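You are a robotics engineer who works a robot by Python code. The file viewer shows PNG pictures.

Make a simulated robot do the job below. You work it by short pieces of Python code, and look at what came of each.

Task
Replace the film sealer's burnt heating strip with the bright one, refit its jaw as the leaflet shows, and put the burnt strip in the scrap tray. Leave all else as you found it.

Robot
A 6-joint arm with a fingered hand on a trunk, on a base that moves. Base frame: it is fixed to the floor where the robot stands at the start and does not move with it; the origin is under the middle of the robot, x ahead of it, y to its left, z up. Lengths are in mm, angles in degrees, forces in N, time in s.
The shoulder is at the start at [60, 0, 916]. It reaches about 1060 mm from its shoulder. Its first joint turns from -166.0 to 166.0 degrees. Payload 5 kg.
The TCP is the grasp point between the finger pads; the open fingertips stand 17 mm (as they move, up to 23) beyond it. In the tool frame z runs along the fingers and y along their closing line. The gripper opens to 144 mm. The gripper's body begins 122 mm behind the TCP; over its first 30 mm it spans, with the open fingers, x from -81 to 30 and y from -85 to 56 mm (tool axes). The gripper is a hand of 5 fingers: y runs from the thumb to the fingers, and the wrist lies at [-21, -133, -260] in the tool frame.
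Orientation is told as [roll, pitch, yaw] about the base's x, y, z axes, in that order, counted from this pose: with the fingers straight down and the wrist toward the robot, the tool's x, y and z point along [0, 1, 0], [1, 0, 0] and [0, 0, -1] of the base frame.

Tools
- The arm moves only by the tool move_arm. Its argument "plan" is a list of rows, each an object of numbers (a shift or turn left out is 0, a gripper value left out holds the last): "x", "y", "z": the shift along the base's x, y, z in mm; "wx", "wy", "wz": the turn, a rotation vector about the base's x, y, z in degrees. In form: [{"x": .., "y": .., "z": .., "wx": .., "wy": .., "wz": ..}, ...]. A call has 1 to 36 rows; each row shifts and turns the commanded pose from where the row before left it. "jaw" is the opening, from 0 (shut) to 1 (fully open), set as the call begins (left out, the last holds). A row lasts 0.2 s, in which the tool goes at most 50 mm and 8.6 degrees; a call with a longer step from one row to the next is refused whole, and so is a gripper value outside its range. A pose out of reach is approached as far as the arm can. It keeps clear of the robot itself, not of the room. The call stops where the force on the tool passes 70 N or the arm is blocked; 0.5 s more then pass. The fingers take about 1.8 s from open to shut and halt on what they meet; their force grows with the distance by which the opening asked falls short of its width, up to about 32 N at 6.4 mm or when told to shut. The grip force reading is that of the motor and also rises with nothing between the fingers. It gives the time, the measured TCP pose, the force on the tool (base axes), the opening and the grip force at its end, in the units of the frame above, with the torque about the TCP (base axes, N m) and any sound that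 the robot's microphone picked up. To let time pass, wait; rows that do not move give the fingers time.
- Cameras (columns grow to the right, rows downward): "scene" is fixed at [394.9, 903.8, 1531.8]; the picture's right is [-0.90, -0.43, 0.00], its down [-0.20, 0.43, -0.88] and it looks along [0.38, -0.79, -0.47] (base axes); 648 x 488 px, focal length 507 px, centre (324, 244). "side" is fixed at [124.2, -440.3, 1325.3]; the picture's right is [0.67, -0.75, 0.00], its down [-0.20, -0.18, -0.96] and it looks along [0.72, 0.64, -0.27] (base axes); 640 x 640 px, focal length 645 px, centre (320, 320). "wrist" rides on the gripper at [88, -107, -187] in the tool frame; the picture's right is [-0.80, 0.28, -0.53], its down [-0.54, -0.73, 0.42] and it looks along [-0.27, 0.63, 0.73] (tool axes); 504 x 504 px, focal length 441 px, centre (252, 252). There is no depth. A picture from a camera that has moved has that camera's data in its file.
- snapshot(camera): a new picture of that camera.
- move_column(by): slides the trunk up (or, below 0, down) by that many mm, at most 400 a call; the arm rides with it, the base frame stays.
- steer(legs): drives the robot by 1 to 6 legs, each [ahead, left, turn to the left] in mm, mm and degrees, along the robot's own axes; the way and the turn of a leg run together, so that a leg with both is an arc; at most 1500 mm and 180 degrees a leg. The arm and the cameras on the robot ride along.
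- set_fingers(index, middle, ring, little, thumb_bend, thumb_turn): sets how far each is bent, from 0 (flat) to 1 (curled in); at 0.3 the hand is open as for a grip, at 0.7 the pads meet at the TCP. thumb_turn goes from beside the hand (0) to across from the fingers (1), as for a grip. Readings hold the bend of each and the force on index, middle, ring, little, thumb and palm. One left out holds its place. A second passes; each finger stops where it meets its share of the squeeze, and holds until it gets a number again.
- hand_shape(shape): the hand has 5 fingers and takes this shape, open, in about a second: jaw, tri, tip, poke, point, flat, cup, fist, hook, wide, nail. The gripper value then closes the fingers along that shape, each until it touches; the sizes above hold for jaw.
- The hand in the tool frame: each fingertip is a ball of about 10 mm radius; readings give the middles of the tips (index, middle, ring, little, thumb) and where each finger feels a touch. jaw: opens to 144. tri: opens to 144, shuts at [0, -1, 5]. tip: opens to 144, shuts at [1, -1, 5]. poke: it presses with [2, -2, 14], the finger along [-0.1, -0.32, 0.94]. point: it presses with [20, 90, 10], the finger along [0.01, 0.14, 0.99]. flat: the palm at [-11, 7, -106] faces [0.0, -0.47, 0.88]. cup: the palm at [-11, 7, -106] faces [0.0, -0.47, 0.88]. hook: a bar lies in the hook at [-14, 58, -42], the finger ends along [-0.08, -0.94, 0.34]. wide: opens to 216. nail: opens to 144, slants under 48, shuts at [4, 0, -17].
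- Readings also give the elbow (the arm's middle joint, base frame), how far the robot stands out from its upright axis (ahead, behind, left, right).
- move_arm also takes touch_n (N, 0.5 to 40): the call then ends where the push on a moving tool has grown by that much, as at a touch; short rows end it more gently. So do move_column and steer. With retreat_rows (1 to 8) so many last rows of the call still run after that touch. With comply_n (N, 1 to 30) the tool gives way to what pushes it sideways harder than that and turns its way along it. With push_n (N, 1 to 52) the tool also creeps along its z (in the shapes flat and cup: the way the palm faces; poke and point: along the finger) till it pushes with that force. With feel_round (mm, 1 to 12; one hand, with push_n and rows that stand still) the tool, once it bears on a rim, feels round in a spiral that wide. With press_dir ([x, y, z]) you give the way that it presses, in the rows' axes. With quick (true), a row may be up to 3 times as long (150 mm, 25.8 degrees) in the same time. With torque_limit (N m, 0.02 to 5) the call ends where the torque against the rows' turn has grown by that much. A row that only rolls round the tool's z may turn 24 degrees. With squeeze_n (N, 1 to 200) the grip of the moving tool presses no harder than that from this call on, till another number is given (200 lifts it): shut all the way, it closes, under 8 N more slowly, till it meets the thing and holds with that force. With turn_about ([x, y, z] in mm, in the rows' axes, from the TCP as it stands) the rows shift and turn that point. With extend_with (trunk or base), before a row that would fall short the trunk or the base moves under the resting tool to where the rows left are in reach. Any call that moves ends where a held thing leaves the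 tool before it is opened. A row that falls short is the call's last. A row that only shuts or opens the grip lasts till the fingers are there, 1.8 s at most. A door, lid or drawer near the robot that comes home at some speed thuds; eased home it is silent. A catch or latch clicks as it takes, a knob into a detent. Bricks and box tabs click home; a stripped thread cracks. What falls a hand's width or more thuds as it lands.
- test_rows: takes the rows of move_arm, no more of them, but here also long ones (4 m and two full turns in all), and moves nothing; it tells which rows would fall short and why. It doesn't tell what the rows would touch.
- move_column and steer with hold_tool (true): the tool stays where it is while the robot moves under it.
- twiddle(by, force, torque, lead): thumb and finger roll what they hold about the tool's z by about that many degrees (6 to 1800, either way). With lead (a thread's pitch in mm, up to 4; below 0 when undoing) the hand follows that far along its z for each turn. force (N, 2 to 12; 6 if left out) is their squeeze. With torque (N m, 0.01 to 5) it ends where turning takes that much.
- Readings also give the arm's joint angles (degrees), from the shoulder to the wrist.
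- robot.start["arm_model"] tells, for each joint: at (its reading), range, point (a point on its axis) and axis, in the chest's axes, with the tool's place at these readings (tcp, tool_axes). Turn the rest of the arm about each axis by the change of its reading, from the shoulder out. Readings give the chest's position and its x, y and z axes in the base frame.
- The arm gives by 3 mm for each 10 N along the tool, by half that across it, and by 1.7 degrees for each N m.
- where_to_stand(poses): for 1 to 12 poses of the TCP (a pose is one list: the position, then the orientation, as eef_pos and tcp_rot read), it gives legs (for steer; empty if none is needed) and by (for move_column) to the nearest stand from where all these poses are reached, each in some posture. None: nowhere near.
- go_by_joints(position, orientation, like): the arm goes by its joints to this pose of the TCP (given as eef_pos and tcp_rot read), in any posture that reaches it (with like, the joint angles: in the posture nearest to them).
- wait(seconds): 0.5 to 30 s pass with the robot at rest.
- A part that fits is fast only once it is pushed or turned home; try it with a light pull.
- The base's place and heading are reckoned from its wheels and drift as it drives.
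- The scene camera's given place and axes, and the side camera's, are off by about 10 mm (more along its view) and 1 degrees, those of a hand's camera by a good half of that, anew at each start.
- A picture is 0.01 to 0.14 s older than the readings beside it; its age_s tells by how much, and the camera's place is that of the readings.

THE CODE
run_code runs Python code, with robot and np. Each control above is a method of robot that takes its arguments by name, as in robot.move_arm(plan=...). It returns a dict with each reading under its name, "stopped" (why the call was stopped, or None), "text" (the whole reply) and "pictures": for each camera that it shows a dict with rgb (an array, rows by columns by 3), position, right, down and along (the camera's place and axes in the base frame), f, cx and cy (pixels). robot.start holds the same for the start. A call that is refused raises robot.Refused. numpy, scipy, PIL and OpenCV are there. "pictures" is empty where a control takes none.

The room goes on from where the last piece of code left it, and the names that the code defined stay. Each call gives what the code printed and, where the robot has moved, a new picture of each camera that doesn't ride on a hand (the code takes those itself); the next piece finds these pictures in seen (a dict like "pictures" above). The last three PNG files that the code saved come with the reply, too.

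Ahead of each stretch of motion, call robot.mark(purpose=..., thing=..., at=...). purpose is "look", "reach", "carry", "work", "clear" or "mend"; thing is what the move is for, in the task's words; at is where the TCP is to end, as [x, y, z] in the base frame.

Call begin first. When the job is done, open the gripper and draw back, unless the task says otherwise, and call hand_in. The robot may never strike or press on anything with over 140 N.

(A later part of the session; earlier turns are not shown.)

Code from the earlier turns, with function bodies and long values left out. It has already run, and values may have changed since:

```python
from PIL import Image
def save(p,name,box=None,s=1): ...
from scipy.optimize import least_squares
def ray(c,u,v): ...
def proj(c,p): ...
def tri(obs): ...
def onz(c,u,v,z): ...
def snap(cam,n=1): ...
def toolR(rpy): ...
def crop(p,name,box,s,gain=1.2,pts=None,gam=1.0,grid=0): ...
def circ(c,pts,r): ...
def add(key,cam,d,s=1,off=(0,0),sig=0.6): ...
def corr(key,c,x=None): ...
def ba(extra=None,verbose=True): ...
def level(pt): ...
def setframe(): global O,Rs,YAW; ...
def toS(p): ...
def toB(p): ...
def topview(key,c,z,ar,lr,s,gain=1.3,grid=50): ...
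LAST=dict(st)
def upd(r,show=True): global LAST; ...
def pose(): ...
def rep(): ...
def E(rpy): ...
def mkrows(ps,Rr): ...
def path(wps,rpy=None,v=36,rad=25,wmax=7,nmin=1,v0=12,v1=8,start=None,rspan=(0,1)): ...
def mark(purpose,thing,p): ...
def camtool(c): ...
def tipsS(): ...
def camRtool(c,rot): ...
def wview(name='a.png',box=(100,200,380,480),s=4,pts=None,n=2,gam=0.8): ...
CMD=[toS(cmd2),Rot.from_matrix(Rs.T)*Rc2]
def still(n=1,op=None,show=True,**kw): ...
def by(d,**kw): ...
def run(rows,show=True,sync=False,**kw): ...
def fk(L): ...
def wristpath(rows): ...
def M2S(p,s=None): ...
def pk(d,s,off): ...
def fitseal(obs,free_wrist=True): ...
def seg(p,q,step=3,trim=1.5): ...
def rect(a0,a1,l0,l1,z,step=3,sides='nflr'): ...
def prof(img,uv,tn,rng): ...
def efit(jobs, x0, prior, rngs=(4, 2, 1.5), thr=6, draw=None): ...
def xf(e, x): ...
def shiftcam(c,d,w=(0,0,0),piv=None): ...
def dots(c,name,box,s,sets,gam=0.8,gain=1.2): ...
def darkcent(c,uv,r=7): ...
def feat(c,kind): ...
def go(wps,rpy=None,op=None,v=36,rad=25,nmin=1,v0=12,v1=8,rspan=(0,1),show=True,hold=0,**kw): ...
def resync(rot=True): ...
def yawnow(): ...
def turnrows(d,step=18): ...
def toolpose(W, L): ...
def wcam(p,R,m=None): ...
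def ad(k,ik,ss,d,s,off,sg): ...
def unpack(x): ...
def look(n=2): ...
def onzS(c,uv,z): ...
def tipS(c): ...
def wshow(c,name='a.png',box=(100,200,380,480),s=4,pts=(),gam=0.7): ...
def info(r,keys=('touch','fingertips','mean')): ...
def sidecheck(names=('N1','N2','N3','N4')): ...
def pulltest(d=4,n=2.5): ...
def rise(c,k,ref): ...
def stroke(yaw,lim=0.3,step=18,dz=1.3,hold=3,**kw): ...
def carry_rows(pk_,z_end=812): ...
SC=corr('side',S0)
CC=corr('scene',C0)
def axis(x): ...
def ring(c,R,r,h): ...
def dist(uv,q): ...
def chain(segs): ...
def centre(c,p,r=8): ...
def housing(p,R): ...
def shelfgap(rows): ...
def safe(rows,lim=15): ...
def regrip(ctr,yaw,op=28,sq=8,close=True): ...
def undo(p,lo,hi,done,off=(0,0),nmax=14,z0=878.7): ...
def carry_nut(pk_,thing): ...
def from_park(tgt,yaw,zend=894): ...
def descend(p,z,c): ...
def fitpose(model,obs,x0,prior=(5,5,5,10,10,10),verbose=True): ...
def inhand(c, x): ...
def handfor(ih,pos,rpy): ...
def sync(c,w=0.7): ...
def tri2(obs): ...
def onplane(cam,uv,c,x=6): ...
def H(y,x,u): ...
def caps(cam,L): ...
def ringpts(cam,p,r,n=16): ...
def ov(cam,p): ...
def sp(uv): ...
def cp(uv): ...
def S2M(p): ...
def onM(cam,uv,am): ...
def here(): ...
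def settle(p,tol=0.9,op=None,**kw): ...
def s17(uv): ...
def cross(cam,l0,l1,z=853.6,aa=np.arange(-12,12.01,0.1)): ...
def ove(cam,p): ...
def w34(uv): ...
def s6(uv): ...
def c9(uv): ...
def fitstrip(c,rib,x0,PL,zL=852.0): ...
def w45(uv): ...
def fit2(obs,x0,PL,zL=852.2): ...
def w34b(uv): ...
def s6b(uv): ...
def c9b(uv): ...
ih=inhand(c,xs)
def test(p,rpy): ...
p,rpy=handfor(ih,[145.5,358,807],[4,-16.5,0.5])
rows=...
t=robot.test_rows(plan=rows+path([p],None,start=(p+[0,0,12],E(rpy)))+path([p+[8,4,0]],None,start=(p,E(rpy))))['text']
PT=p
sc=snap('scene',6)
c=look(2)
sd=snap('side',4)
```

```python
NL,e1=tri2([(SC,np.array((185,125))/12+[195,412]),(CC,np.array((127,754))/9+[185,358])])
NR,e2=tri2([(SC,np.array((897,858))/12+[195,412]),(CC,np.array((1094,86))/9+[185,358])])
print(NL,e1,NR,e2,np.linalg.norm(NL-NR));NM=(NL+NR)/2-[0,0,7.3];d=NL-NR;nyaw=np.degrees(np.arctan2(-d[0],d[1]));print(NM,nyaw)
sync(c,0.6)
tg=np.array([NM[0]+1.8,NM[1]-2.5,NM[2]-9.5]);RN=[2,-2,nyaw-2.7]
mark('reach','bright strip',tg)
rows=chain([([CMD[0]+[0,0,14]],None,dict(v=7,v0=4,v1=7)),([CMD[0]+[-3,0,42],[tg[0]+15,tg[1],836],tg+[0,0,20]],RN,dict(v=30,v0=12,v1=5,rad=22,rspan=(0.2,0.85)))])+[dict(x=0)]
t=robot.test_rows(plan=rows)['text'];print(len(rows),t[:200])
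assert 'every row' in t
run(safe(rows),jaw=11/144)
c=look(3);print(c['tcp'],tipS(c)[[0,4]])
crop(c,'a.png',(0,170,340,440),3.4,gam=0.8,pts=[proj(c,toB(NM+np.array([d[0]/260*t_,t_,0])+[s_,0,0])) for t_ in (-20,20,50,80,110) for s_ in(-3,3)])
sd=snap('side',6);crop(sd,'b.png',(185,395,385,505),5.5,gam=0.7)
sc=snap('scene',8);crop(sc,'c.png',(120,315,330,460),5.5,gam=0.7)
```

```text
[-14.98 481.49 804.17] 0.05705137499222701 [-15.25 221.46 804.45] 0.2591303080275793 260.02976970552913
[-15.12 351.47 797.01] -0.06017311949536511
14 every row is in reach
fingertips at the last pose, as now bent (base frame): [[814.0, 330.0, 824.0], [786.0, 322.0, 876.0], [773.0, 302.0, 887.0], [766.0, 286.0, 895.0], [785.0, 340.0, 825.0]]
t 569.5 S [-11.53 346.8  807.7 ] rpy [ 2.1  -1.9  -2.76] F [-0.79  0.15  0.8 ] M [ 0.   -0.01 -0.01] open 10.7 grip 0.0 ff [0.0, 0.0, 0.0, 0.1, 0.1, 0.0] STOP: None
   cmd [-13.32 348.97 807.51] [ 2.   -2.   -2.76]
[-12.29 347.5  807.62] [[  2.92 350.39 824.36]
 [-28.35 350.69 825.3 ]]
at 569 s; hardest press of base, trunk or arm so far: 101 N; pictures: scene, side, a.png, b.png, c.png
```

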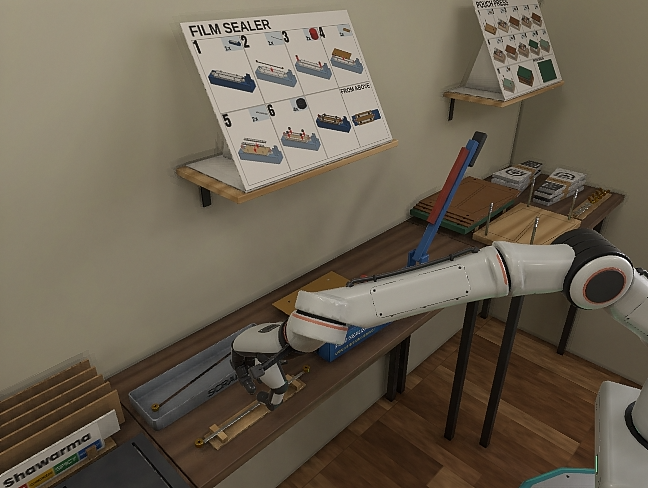

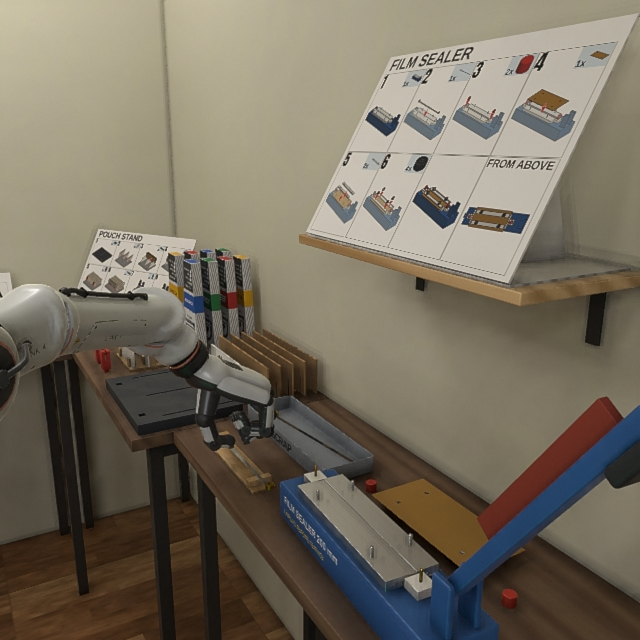

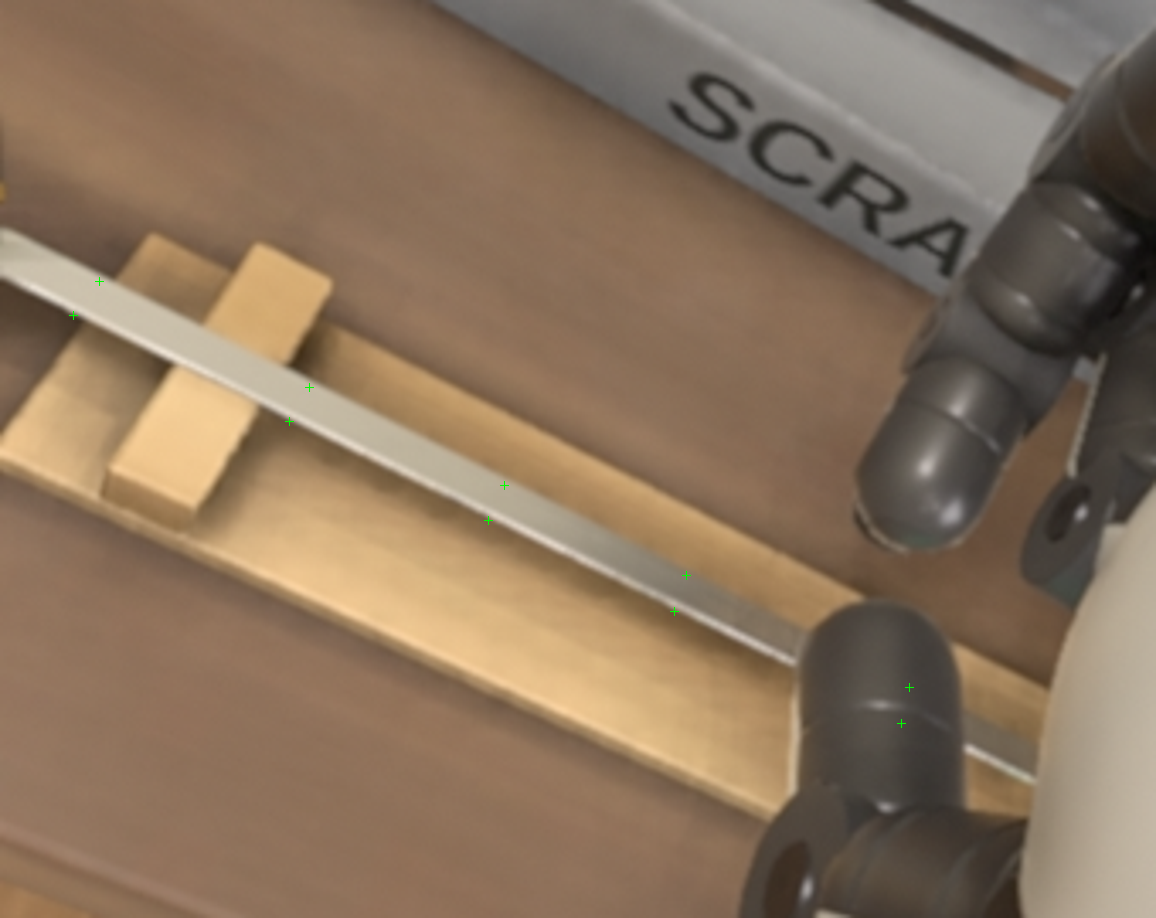

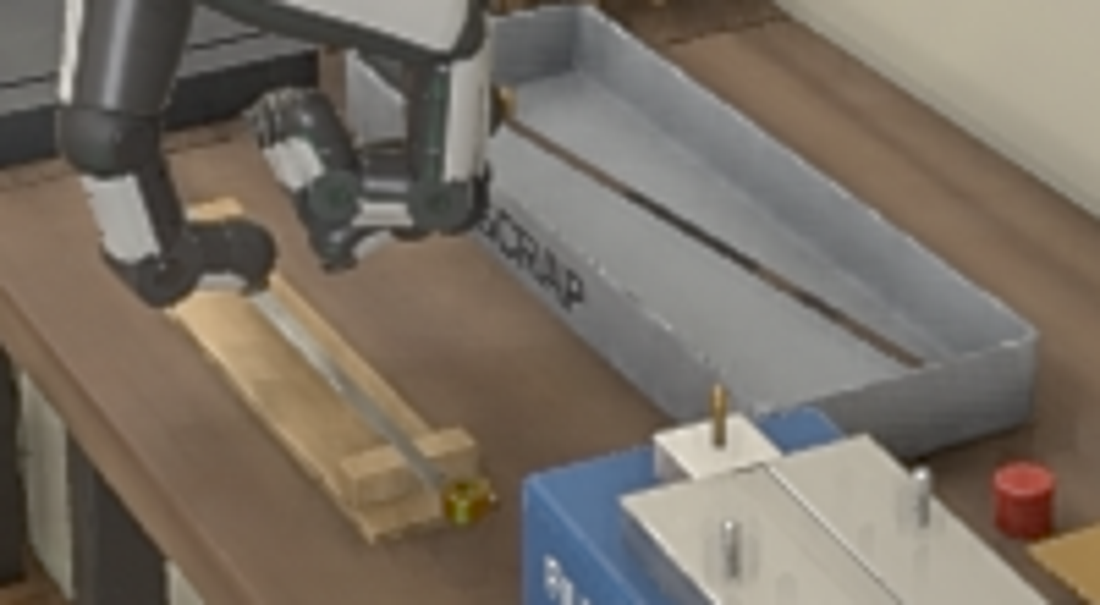

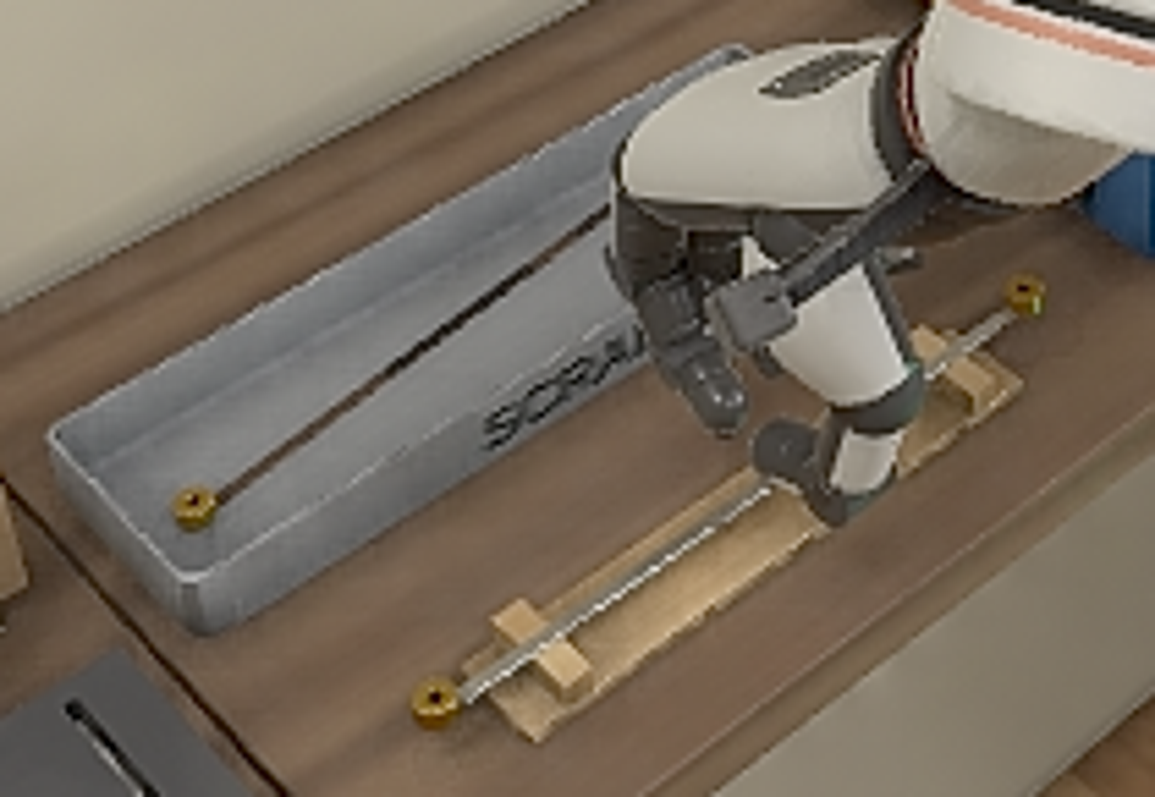

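```python
sync(c,0.7)
tg=np.array([-14.0,348.8,788.0])
go([tg],RN,v=6,v0=6,v1=2,touch_n=3)
h=here();print(h,h-tg)
if np.abs(h-tg).max()<2.2 and not LAST['stopped']:
    still(3,op=0,squeeze_n=6);print(LAST['touch'])
c=look(2);print(c['tcp']);crop(c,'a.png',(0,170,340,440),3.4,gam=0.8)
```

```text
t 570.9 S [-16.18 347.43 788.5 ] rpy [ 2.1  -1.9  -2.76] F [-0.21 -1.23  0.3 ] M [ 0.   -0.01  0.02] open 10.7 grip 0.0 ff [0.0, 0.1, 0.0, 0.0, 0.0, 0.0] STOP: None
   cmd [-14.  348.8 788. ] [ 2.   -2.   -2.76]
[-16.19 347.82 788.71] [-2.19 -0.98  0.71]
t 572.4 S [-16.21 347.21 788.4 ] rpy [ 2.1  -1.9  -2.76] F [ 0.79  0.48 -0.7 ] M [-0.04 -0.04 -0.02] open 0.0 grip 5.0 ff [5.2, 0.0, 0.0, 0.0, 6.0, 0.0] STOP: None
   cmd [-14.  348.8 788. ] [ 2.   -2.   -2.76]
[[2.8, 0.0, -11.2], None, None, None, [6.2, -3.8, -9.6]]
[-16.24 348.   788.85]
at 572 s; hardest press of base, trunk or arm so far: 101 N; pictures: scene, side, a.png
```

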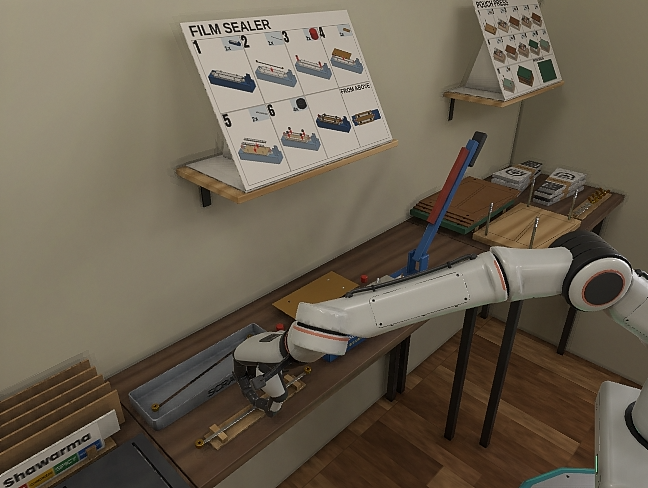

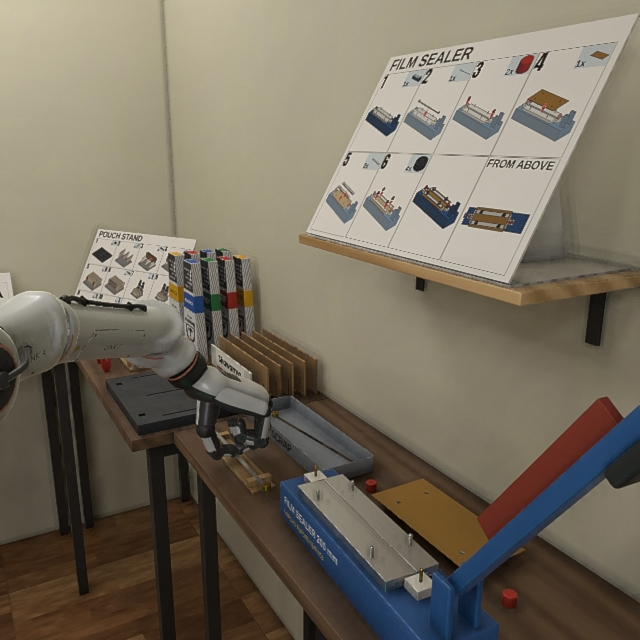

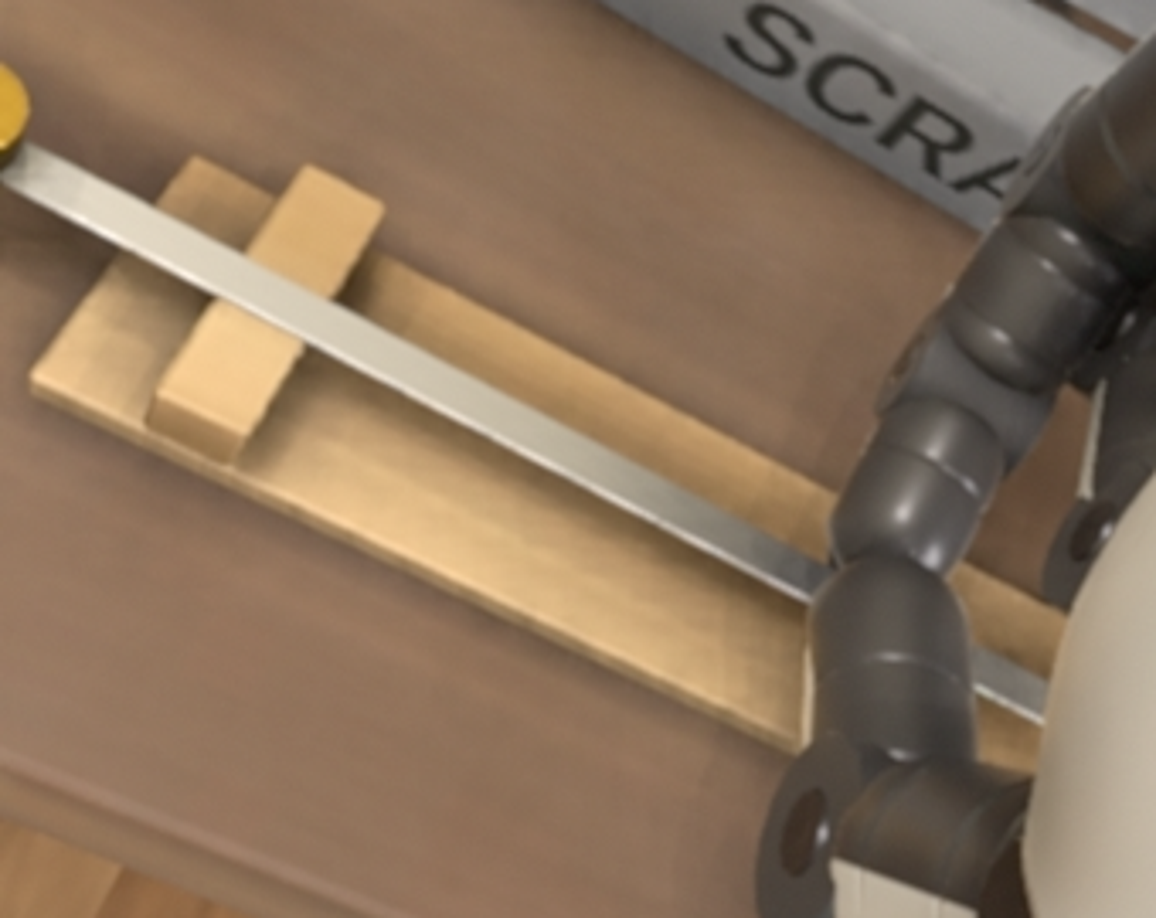

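```python
sync(c,0.7)
PLp=np.array([16.7,132.6,869]);PRp=np.array([3.7,-126.9,869]);PM=(PLp+PRp)/2
mark('carry','bright strip',[PM[0]+1.5,PM[1]-3,849])
rows=chain([([CMD[0]+[0,0,14]],None,dict(v=5,v0=2,v1=5)),([CMD[0]+[0,0,80],[-8,260,888],[PM[0]+1.5,PM[1]+10,886],[PM[0]+1.5,PM[1]-3,874]],[2.5,-2,-5.6],dict(v=32,v0=10,v1=5,rad=28,rspan=(0.15,0.85)))])+[dict(x=0)]
print(len(rows),shelfgap(rows).min())
run(safe(rows),squeeze_n=7)
c=look(3);print(c['tcp'],LAST['touch'])
crop(c,'a.png',(0,150,340,440),3.4,gam=0.8)
sd=snap('side',10);SDn=dict(SC,rgb=sd['rgb']);crop(sd,'b.png',(290,430,480,620),6,gam=0.7)
sc=snap('scene',10);SCn=dict(CC,rgb=sc['rgb']);crop(sc,'c.png',(305,245,435,345),9,gam=0.7)
```

```text
22 136.37683465467188
t 577.8 S [ 11.31   2.01 872.9 ] rpy [ 2.1  -2.5  -5.46] F [ 0.35 -0.41  0.1 ] M [-0.02 -0.01 -0.01] open 0.0 grip 5.0 ff [6.1, 0.0, 0.0, 0.0, 5.5, 0.0] STOP: None
   cmd [ 11.7   -0.15 874.  ] [ 2.5 -2.  -5.6]
[ 11.72   2.15 872.97] [[3.1, 0.4, -10.4], None, None, None, [6.5, -3.9, -9.8]]
at 578 s; hardest press of base, trunk or arm so far: 101 N; pictures: scene, side, a.png, b.png, c.png
```

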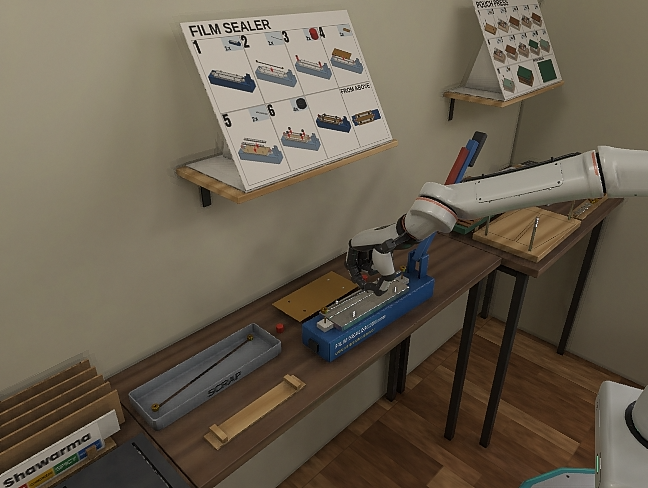

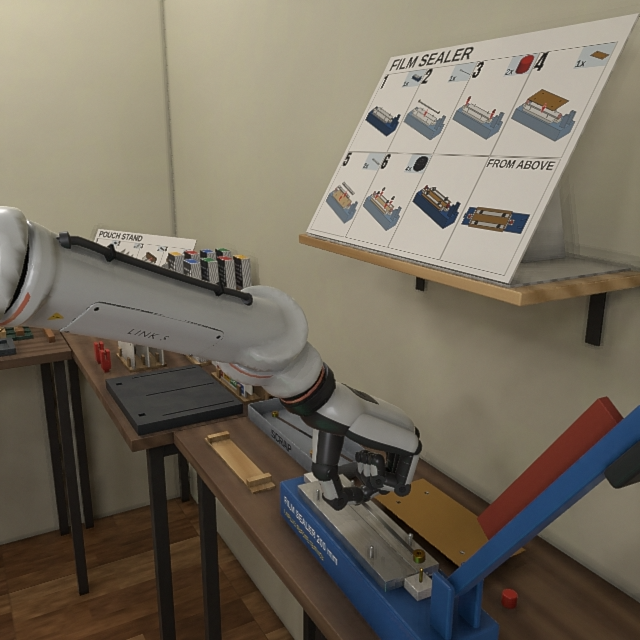

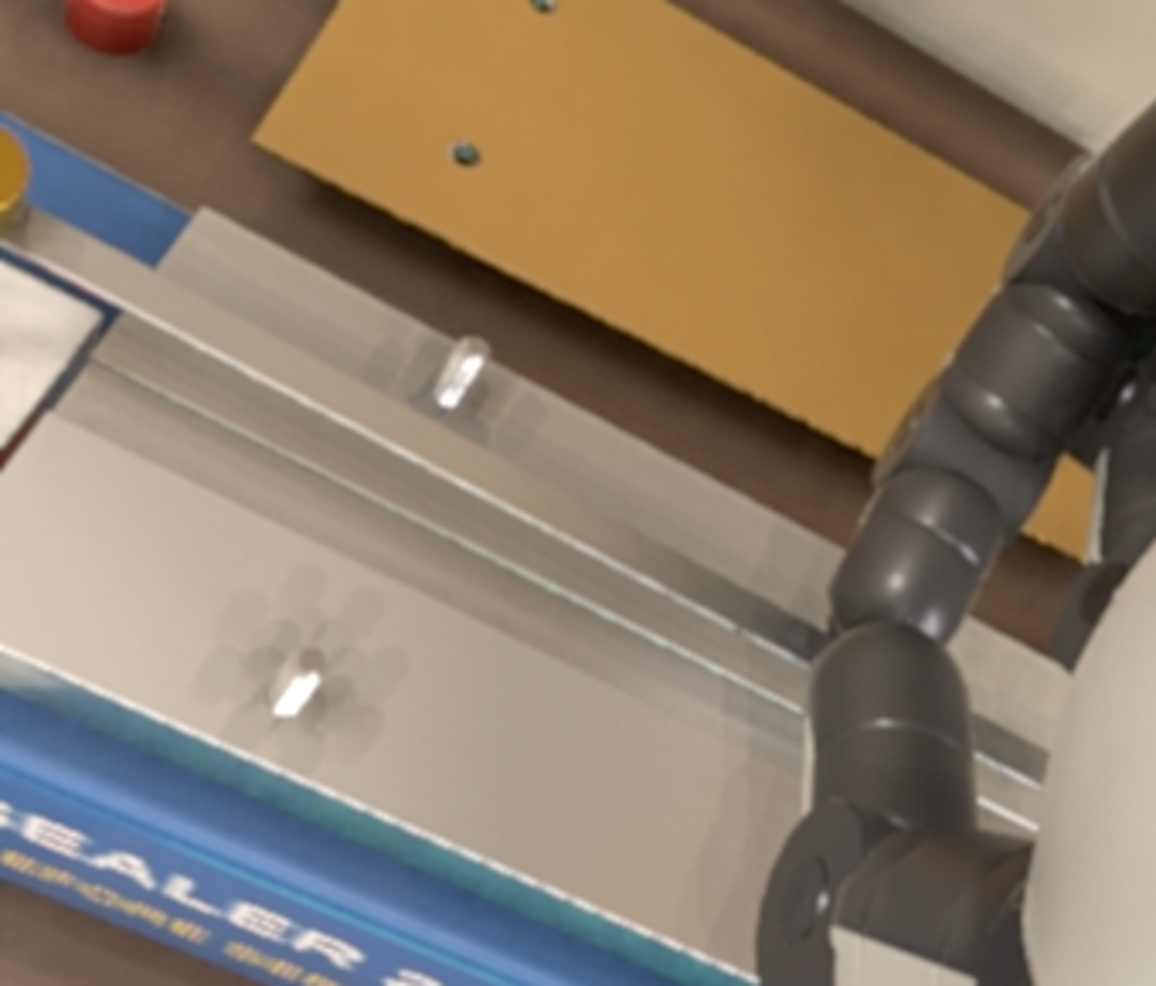

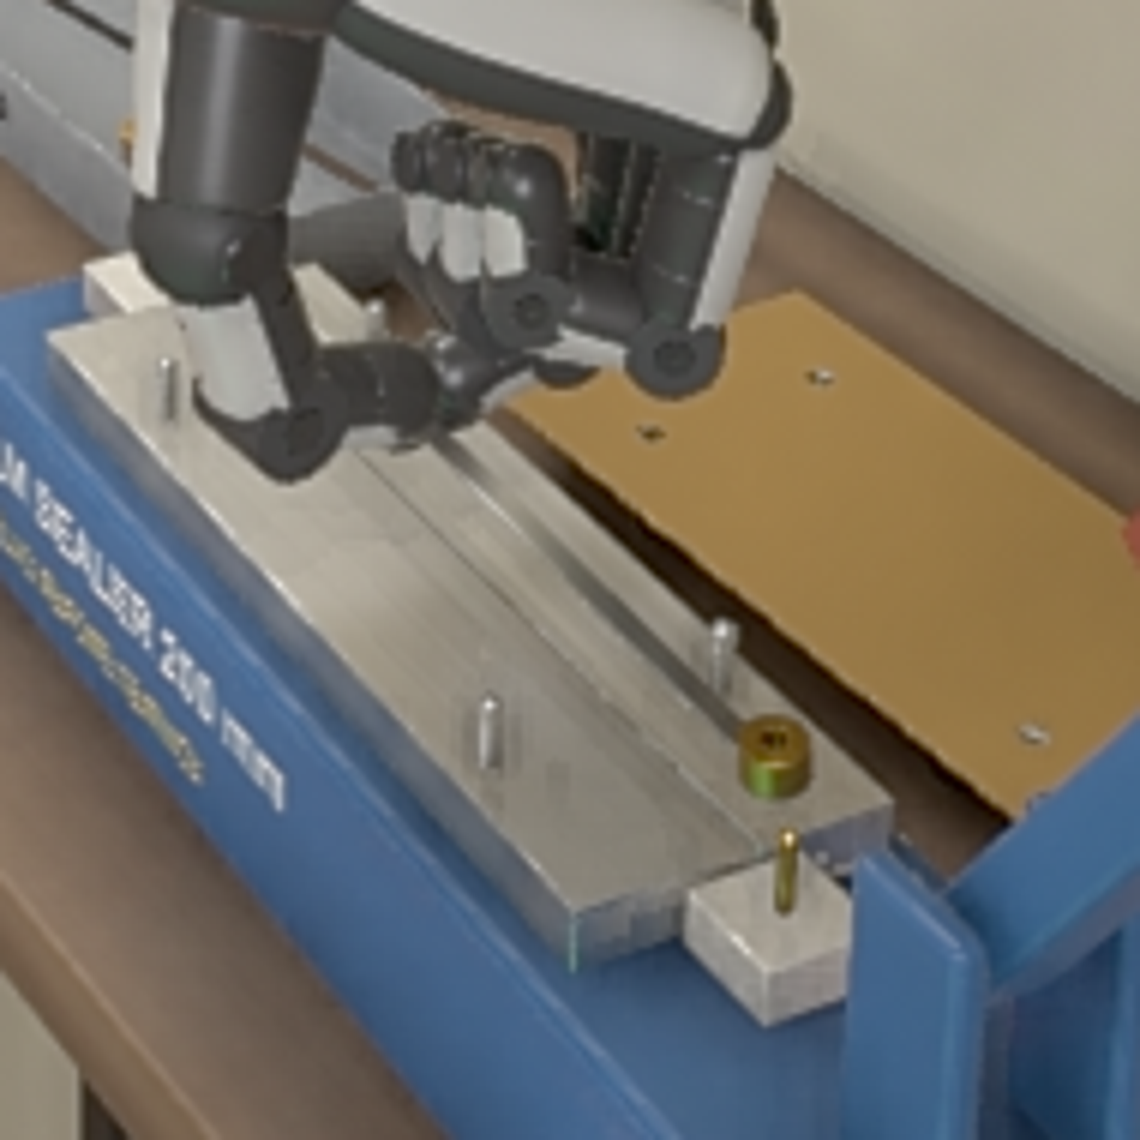

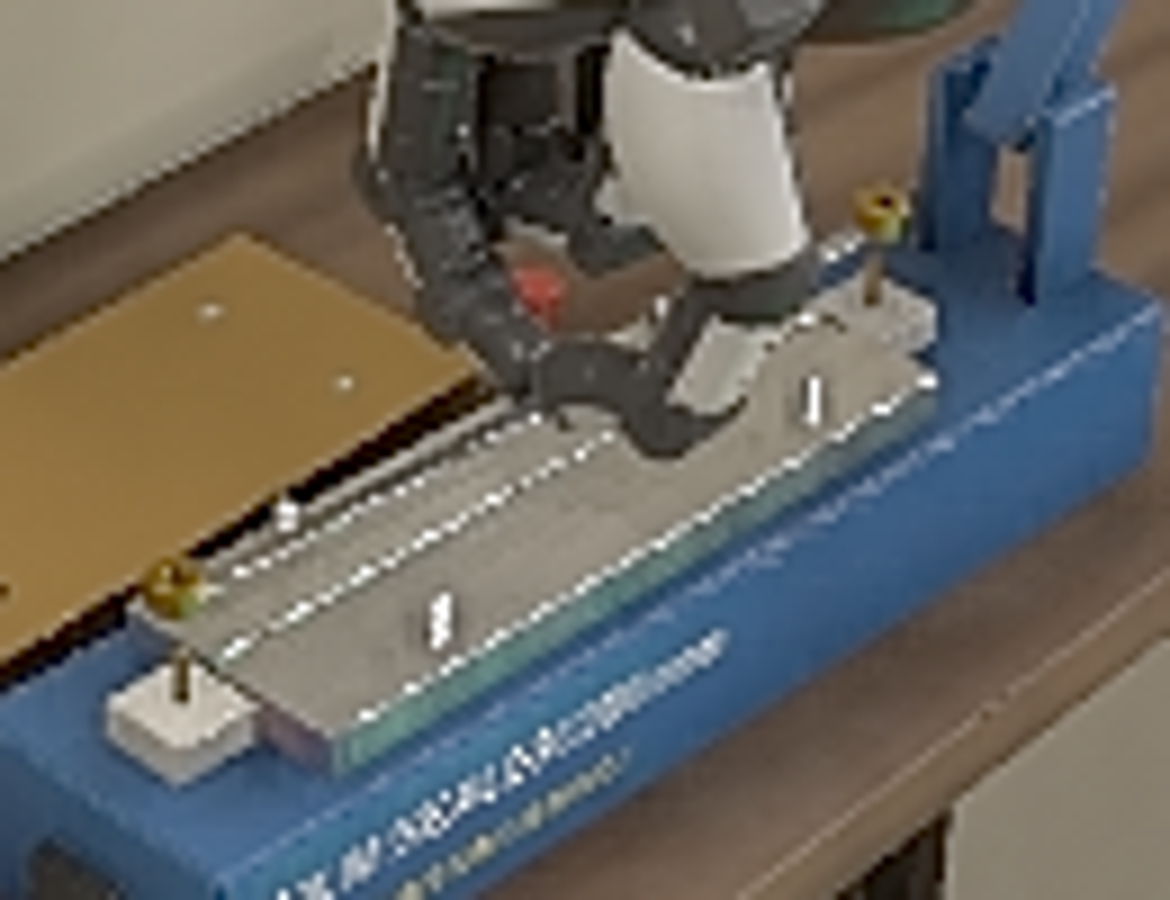

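```python
def mosaic(items,name,s=22,w=26,h=36):
    ims=[]
    for cam,ctr,pts in items:
        x0,y0=int(ctr[0]-w/2),int(ctr[1]-h/2);ims.append(crop(cam,None,(x0,y0,x0+w,y0+h),s,gam=0.7,pts=pts));print('box',x0,y0)
    M=Image.new('RGB',(sum(i.width for i in ims)+6*(len(ims)-1),ims[0].height));x=0
    for i in ims: M.paste(i,(x,0));x+=i.width+6
    M.save(name)
def pp(cam,P): return [proj(cam,toB([P[0],P[1],z])) for z in (851.7,869)]
mosaic([(SDn,proj(SC,toB(PRp+[0,0,4])),pp(SC,PRp)),(SCn,proj(CC,toB(PRp+[0,0,4])),pp(CC,PRp)),(SCn,proj(CC,toB(PLp+[0,0,4])),pp(CC,PLp))],'a.png',s=20,w=22,h=44)
crop(c,'b.png',(0,170,120,290),9,gam=0.8)
```

```text
box 410 543
box 391 249
box 314 293
at 578 s; hardest press of base, trunk or arm so far: 101 N; pictures: a.png, b.png
```

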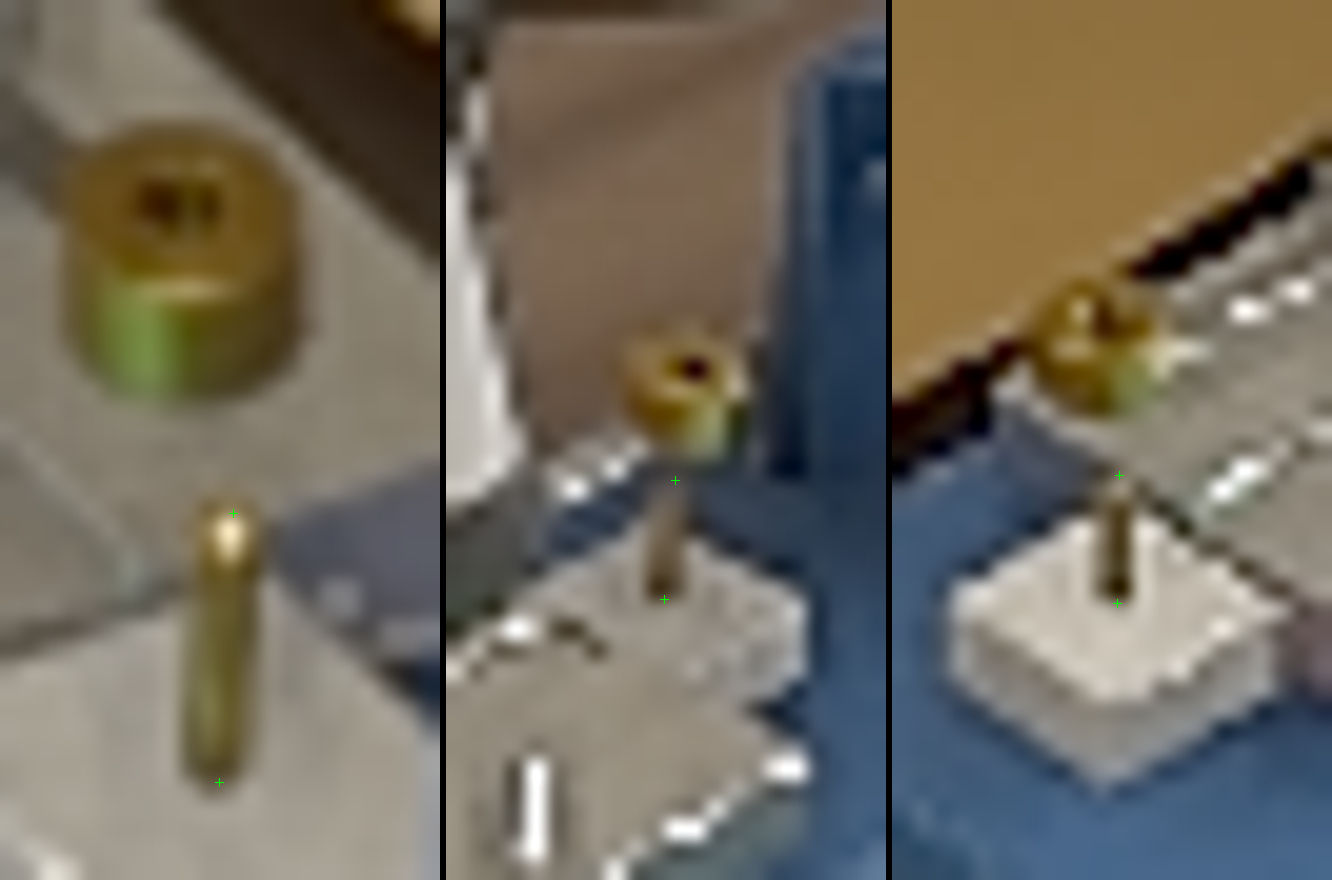

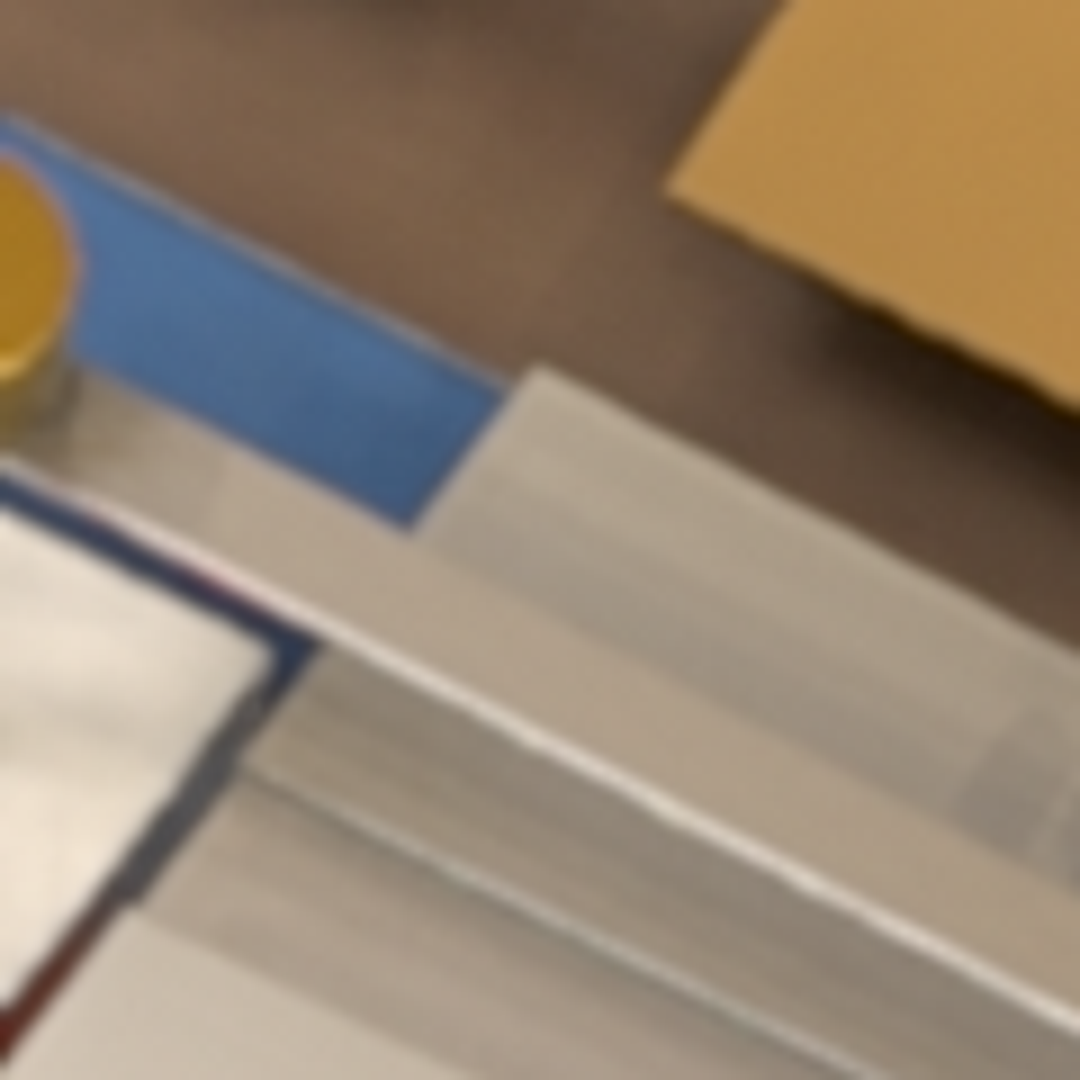

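```python
def fitstrip3(pts,lines,x0,sil=()):
    # pts: (cam,model point,uv,w); lines: (cam,side offset,uv,w)
    def f(x):
        R=E([x[3],x[5],x[4]]);r=[]
        for cam,m,uv,w in pts: r+=list(w*(proj(cam,toB(x[:3]+R.apply(m)))-uv))
        for cam,s,uv,w in lines:
            u0,u1=[proj(cam,toB(x[:3]+R.apply([s,t,0.7]))) for t in(-30,120)];n=np.array([-(u1-u0)[1],(u1-u0)[0]]);n/=np.linalg.norm(n);r.append(w*(uv-u0)@n)
        for cam,m,uv,w in sil:
            q=np.array([proj(cam,toB(x[:3]+R.apply(np.array(m)+6.5*np.array([np.cos(t),np.sin(t),0])))) for t in np.linspace(0,6.28,90)]);r.append(w*(q[:,0].max()-uv[0]))
        return np.r_[r,0.1*(x[5]-x0[5])]
    s=least_squares(f,x0);x=s.x;R=E([x[3],x[5],x[4]]);print('res',s.fun.round(1))
    return x,x[:3]+R.apply([0,130,0]),x[:3]+R.apply([0,-130,0])
w9=lambda uv:np.array(uv)/9+[0,170]
pts=[(SC,[0,-130,7.6],np.array((186,205))/20+[410,543],1),(CC,[0,-130,7.6],np.array((238,372))/20+[391,249],1),(CC,[0,130,7.6],np.array((207,323))/20+[314,293],1)]
ln=[(c,-3.1,w9(u),0.5) for u in[(130,535),(540,745),(1050,1012)]]+[(c,3.1,w9(u),0.5) for u in[(100,373),(410,532)]]+[(c,-3.1,w34(u),0.5) for u in[(805,665),(1035,788)]]+[(c,3.1,w34(u),0.5) for u in[(830,633),(1045,752)]]
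x,L_,R_=fitstrip3(pts,ln,np.array([10,4,881,0,-3,0.]),sil=[(c,[0,130,7.6],w9((80,262)),0.5)])
print(x,'\nL',L_,L_-PLp,'\nR',R_,R_-PRp)
print('jaw corner by wrist',S2M(onzS(c,w9((540,364)),853.6)),'groove',S2M(onzS(c,w9((243,765)),853.6)),S2M(onzS(c,w9((135,905)),853.6)),'block',S2M(onzS(c,w9((277,655)),851.7)))
print('studs',onzS(c,w34((447,398)),853.6),onzS(c,w34((286,704)),853.6))
xs=np.r_[x[:3],x[3],x[5],x[4]];ih=inhand(c,xs);print(ih[0],ih[1].as_euler('xyz',degrees=True))
```

```text
res [ 0.1  0.1  0.2 -0.2  0.   0.1 -0.5 -0.1 -0.   0.   0.4  0.1 -0.1  0.2 -0.2 -0.2 -0.2]
[  9.63   5.61 881.16   0.56  -3.47  -1.51] 
L [ 17.46 135.37 882.42] [ 0.76  2.77 13.42] 
R [   1.8  -124.15  879.9 ] [-1.9   2.75 10.9 ]
jaw corner by wrist [ 35.69 114.65 853.6 ] groove [  4.58 114.38 853.6 ] [ -5.13 114.46 853.6 ] block [ 12.34 116.68 851.7 ]
studs [ 39.66  71.66 853.6 ] [-13.79  74.11 853.6 ]
[-2.05  3.56  8.15] [-1.54  1.02  1.92]
at 578 s; hardest press of base, trunk or arm so far: 101 N; pictures: none, as the robot has not moved
```

```python
IH_NEW=ih;c_prev=c;h_prev=0.5*(c['tcp']+pose()[0])
p,rpy=handfor(ih,[PM[0],PM[1],872.0],[0,-0.5,-2.87]);print(p,rpy,c['tcp'])
sync(c,0.8)
go([p],rpy,v=4,v0=4,v1=2,hold=1,squeeze_n=7)
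c=look(3);print(c['tcp'],c['tcp']-p)
sd=snap('side',10);SDn=dict(SC,rgb=sd['rgb']);sc=snap('scene',10);SCn=dict(CC,rgb=sc['rgb'])
mosaic([(SDn,proj(SC,toB(PRp+[0,0,4])),pp(SC,PRp)),(SCn,proj(CC,toB(PRp+[0,0,4])),pp(CC,PRp)),(SCn,proj(CC,toB(PLp+[0,0,4])),pp(CC,PLp))],'a.png',s=20,w=22,h=44)
crop(c,'b.png',(0,170,120,290),9,gam=0.8)
```

```text
[ 12.18  -0.66 863.81] [ 1.59 -1.47 -4.81] [ 11.72   2.15 872.97]
t 578.6 S [ 13.04  -0.57 863.  ] rpy [ 1.7  -1.4  -4.86] F [-0.    0.32 -0.2 ] M [ 0.02  0.01 -0.02] open 0.0 grip 4.9 ff [6.2, 0.0, 0.0, 0.1, 5.5, 0.0] STOP: None
   cmd [ 12.18  -0.66 863.81] [ 1.59 -1.47 -4.81]
[ 12.91  -0.22 863.61] [ 0.73  0.44 -0.2 ]
box 410 543
box 391 249
box 314 293
at 579 s; hardest press of base, trunk or arm so far: 101 N; pictures: scene, side, a.png, b.png
```

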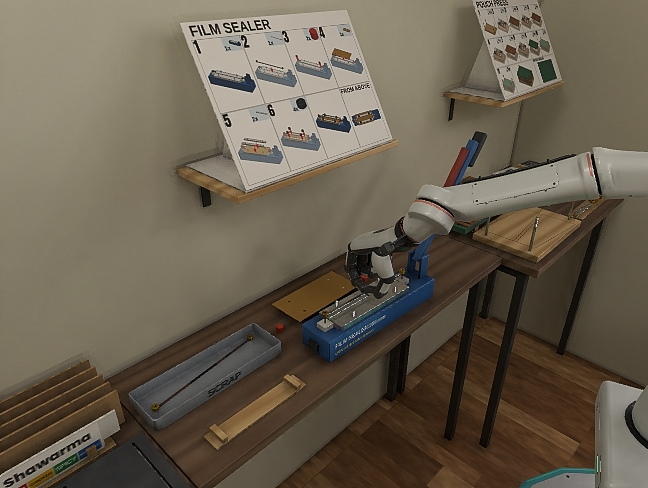

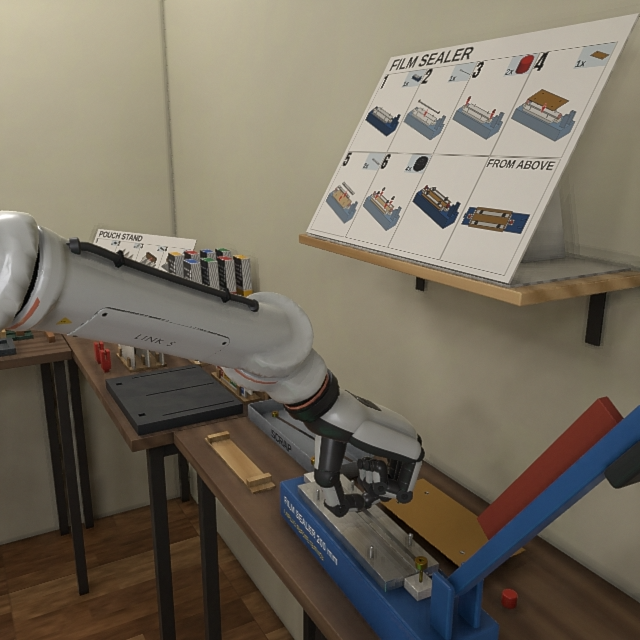

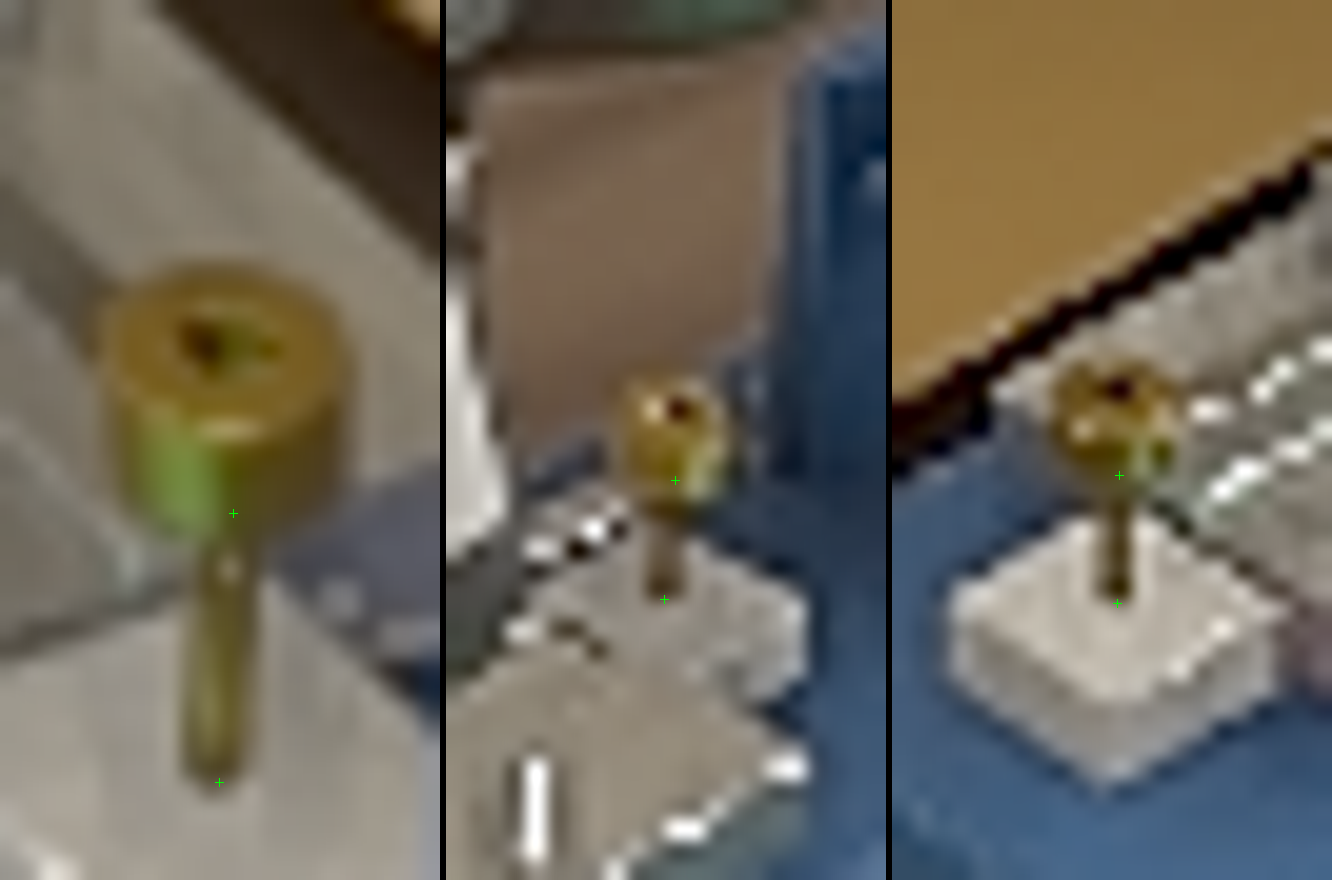

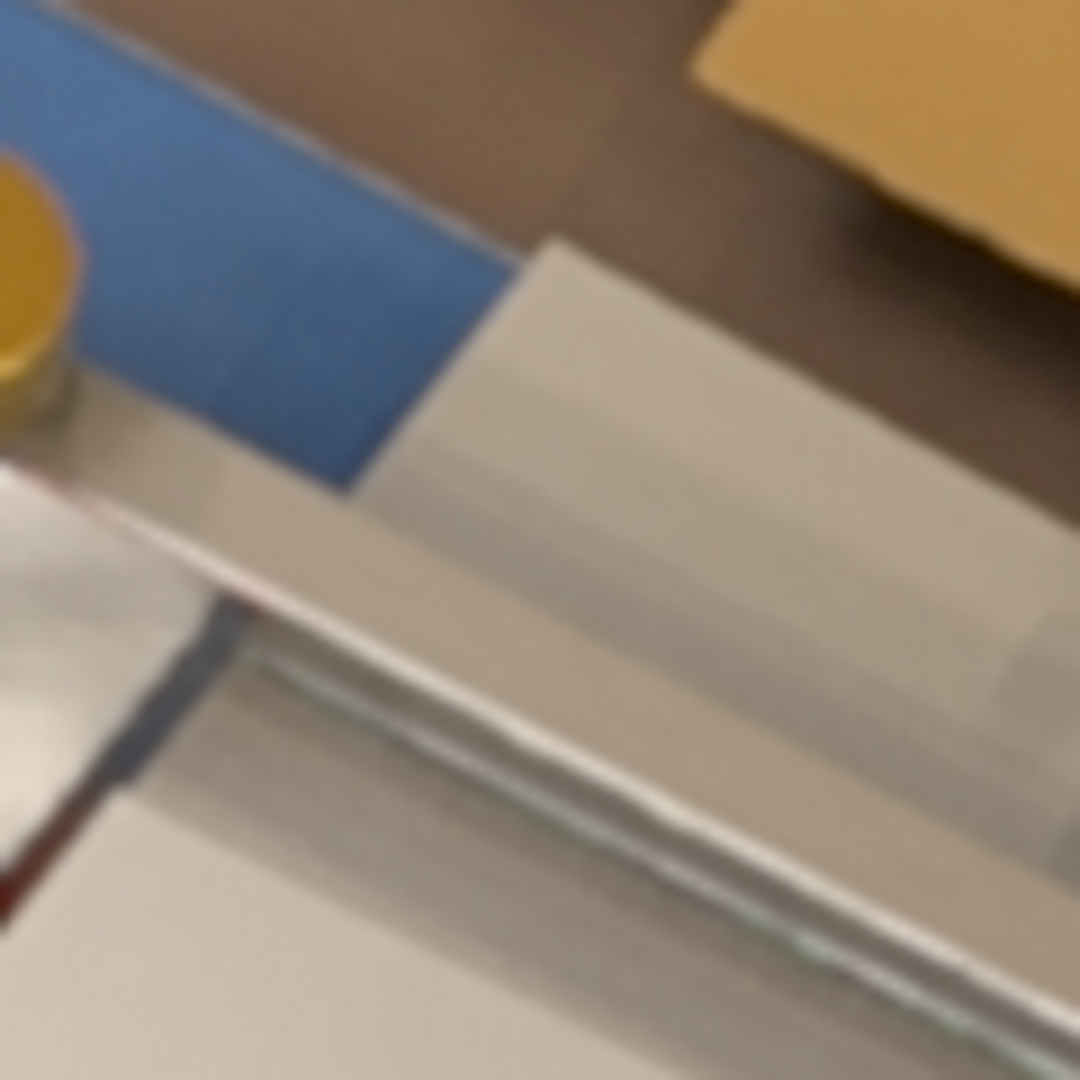

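```python
pts=[(SC,[0,-130,7.6],np.array((231,345))/20+[410,543],1),(CC,[0,-130,7.6],np.array((229,412))/20+[391,249],1),(CC,[0,130,7.6],np.array((227,398))/20+[314,293],1)]
ln=[(c,s_,uv,w) for (_,s_,uv,w) in ln]
x,L_,R_=fitstrip3(pts,ln,np.array([10,3,872,0,-3,0.]),sil=[(c,[0,130,7.6],w9((81,262)),0.5)])
print(x,'\nL',L_-PLp,'\nR',R_-PRp)
e=-((L_-PLp)+(R_-PRp))/2;e[2]=0
p0=CMD[0].copy()
rows=path([p0+e*0.6+[0,0,-1.5],p0+e*0.6+[0,0,-16]],None,start=tuple(CMD),v=1.5,v0=1.2,v1=1.2,rad=0.5)
run(rows,touch_n=1.8,squeeze_n=7)
c=look(3);print(c['tcp'],LAST['touch'])
sd=snap('side',10);SDn=dict(SC,rgb=sd['rgb']);sc=snap('scene',10);SCn=dict(CC,rgb=sc['rgb'])
mosaic([(SDn,proj(SC,toB(PRp+[0,0,4])),pp(SC,PRp)),(SCn,proj(CC,toB(PRp+[0,0,4])),pp(CC,PRp)),(SCn,proj(CC,toB(PLp+[0,0,4])),pp(CC,PLp))],'a.png',s=20,w=22,h=44)
crop(c,'b.png',(0,150,340,440),3.4,gam=0.8)
```

```text
res [ 0.3  0.   0.4 -0.1 -0.4 -0.1 -0.4 -0.1  0.1 -0.   0.3  0.2  0.   0.2 -0.2 -0.2 -0.3]
[ 10.87   3.15 871.91  -0.05  -3.09  -2.8 ] 
L [1.2  0.36 2.79] 
R [0.15 0.24 3.02]
t 581.3 S [ 11.34  -1.47 848.6 ] rpy [ 1.7  -1.3  -4.96] F [ 0.66 -0.09  0.1 ] M [0.02 0.01 0.01] open 0.0 grip 5.0 ff [7.0, 0.1, 0.1, 0.0, 5.5, 0.0] STOP: None
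   cmd [ 11.77  -0.84 847.81] [ 1.59 -1.47 -4.81]
[ 11.29  -1.06 847.73] [[2.6, 1.1, -10.0], None, None, None, [5.6, -3.2, -10.6]]
box 410 543
box 391 249
box 314 293
at 581 s; hardest press of base, trunk or arm so far: 101 N; pictures: scene, side, a.png, b.png
```

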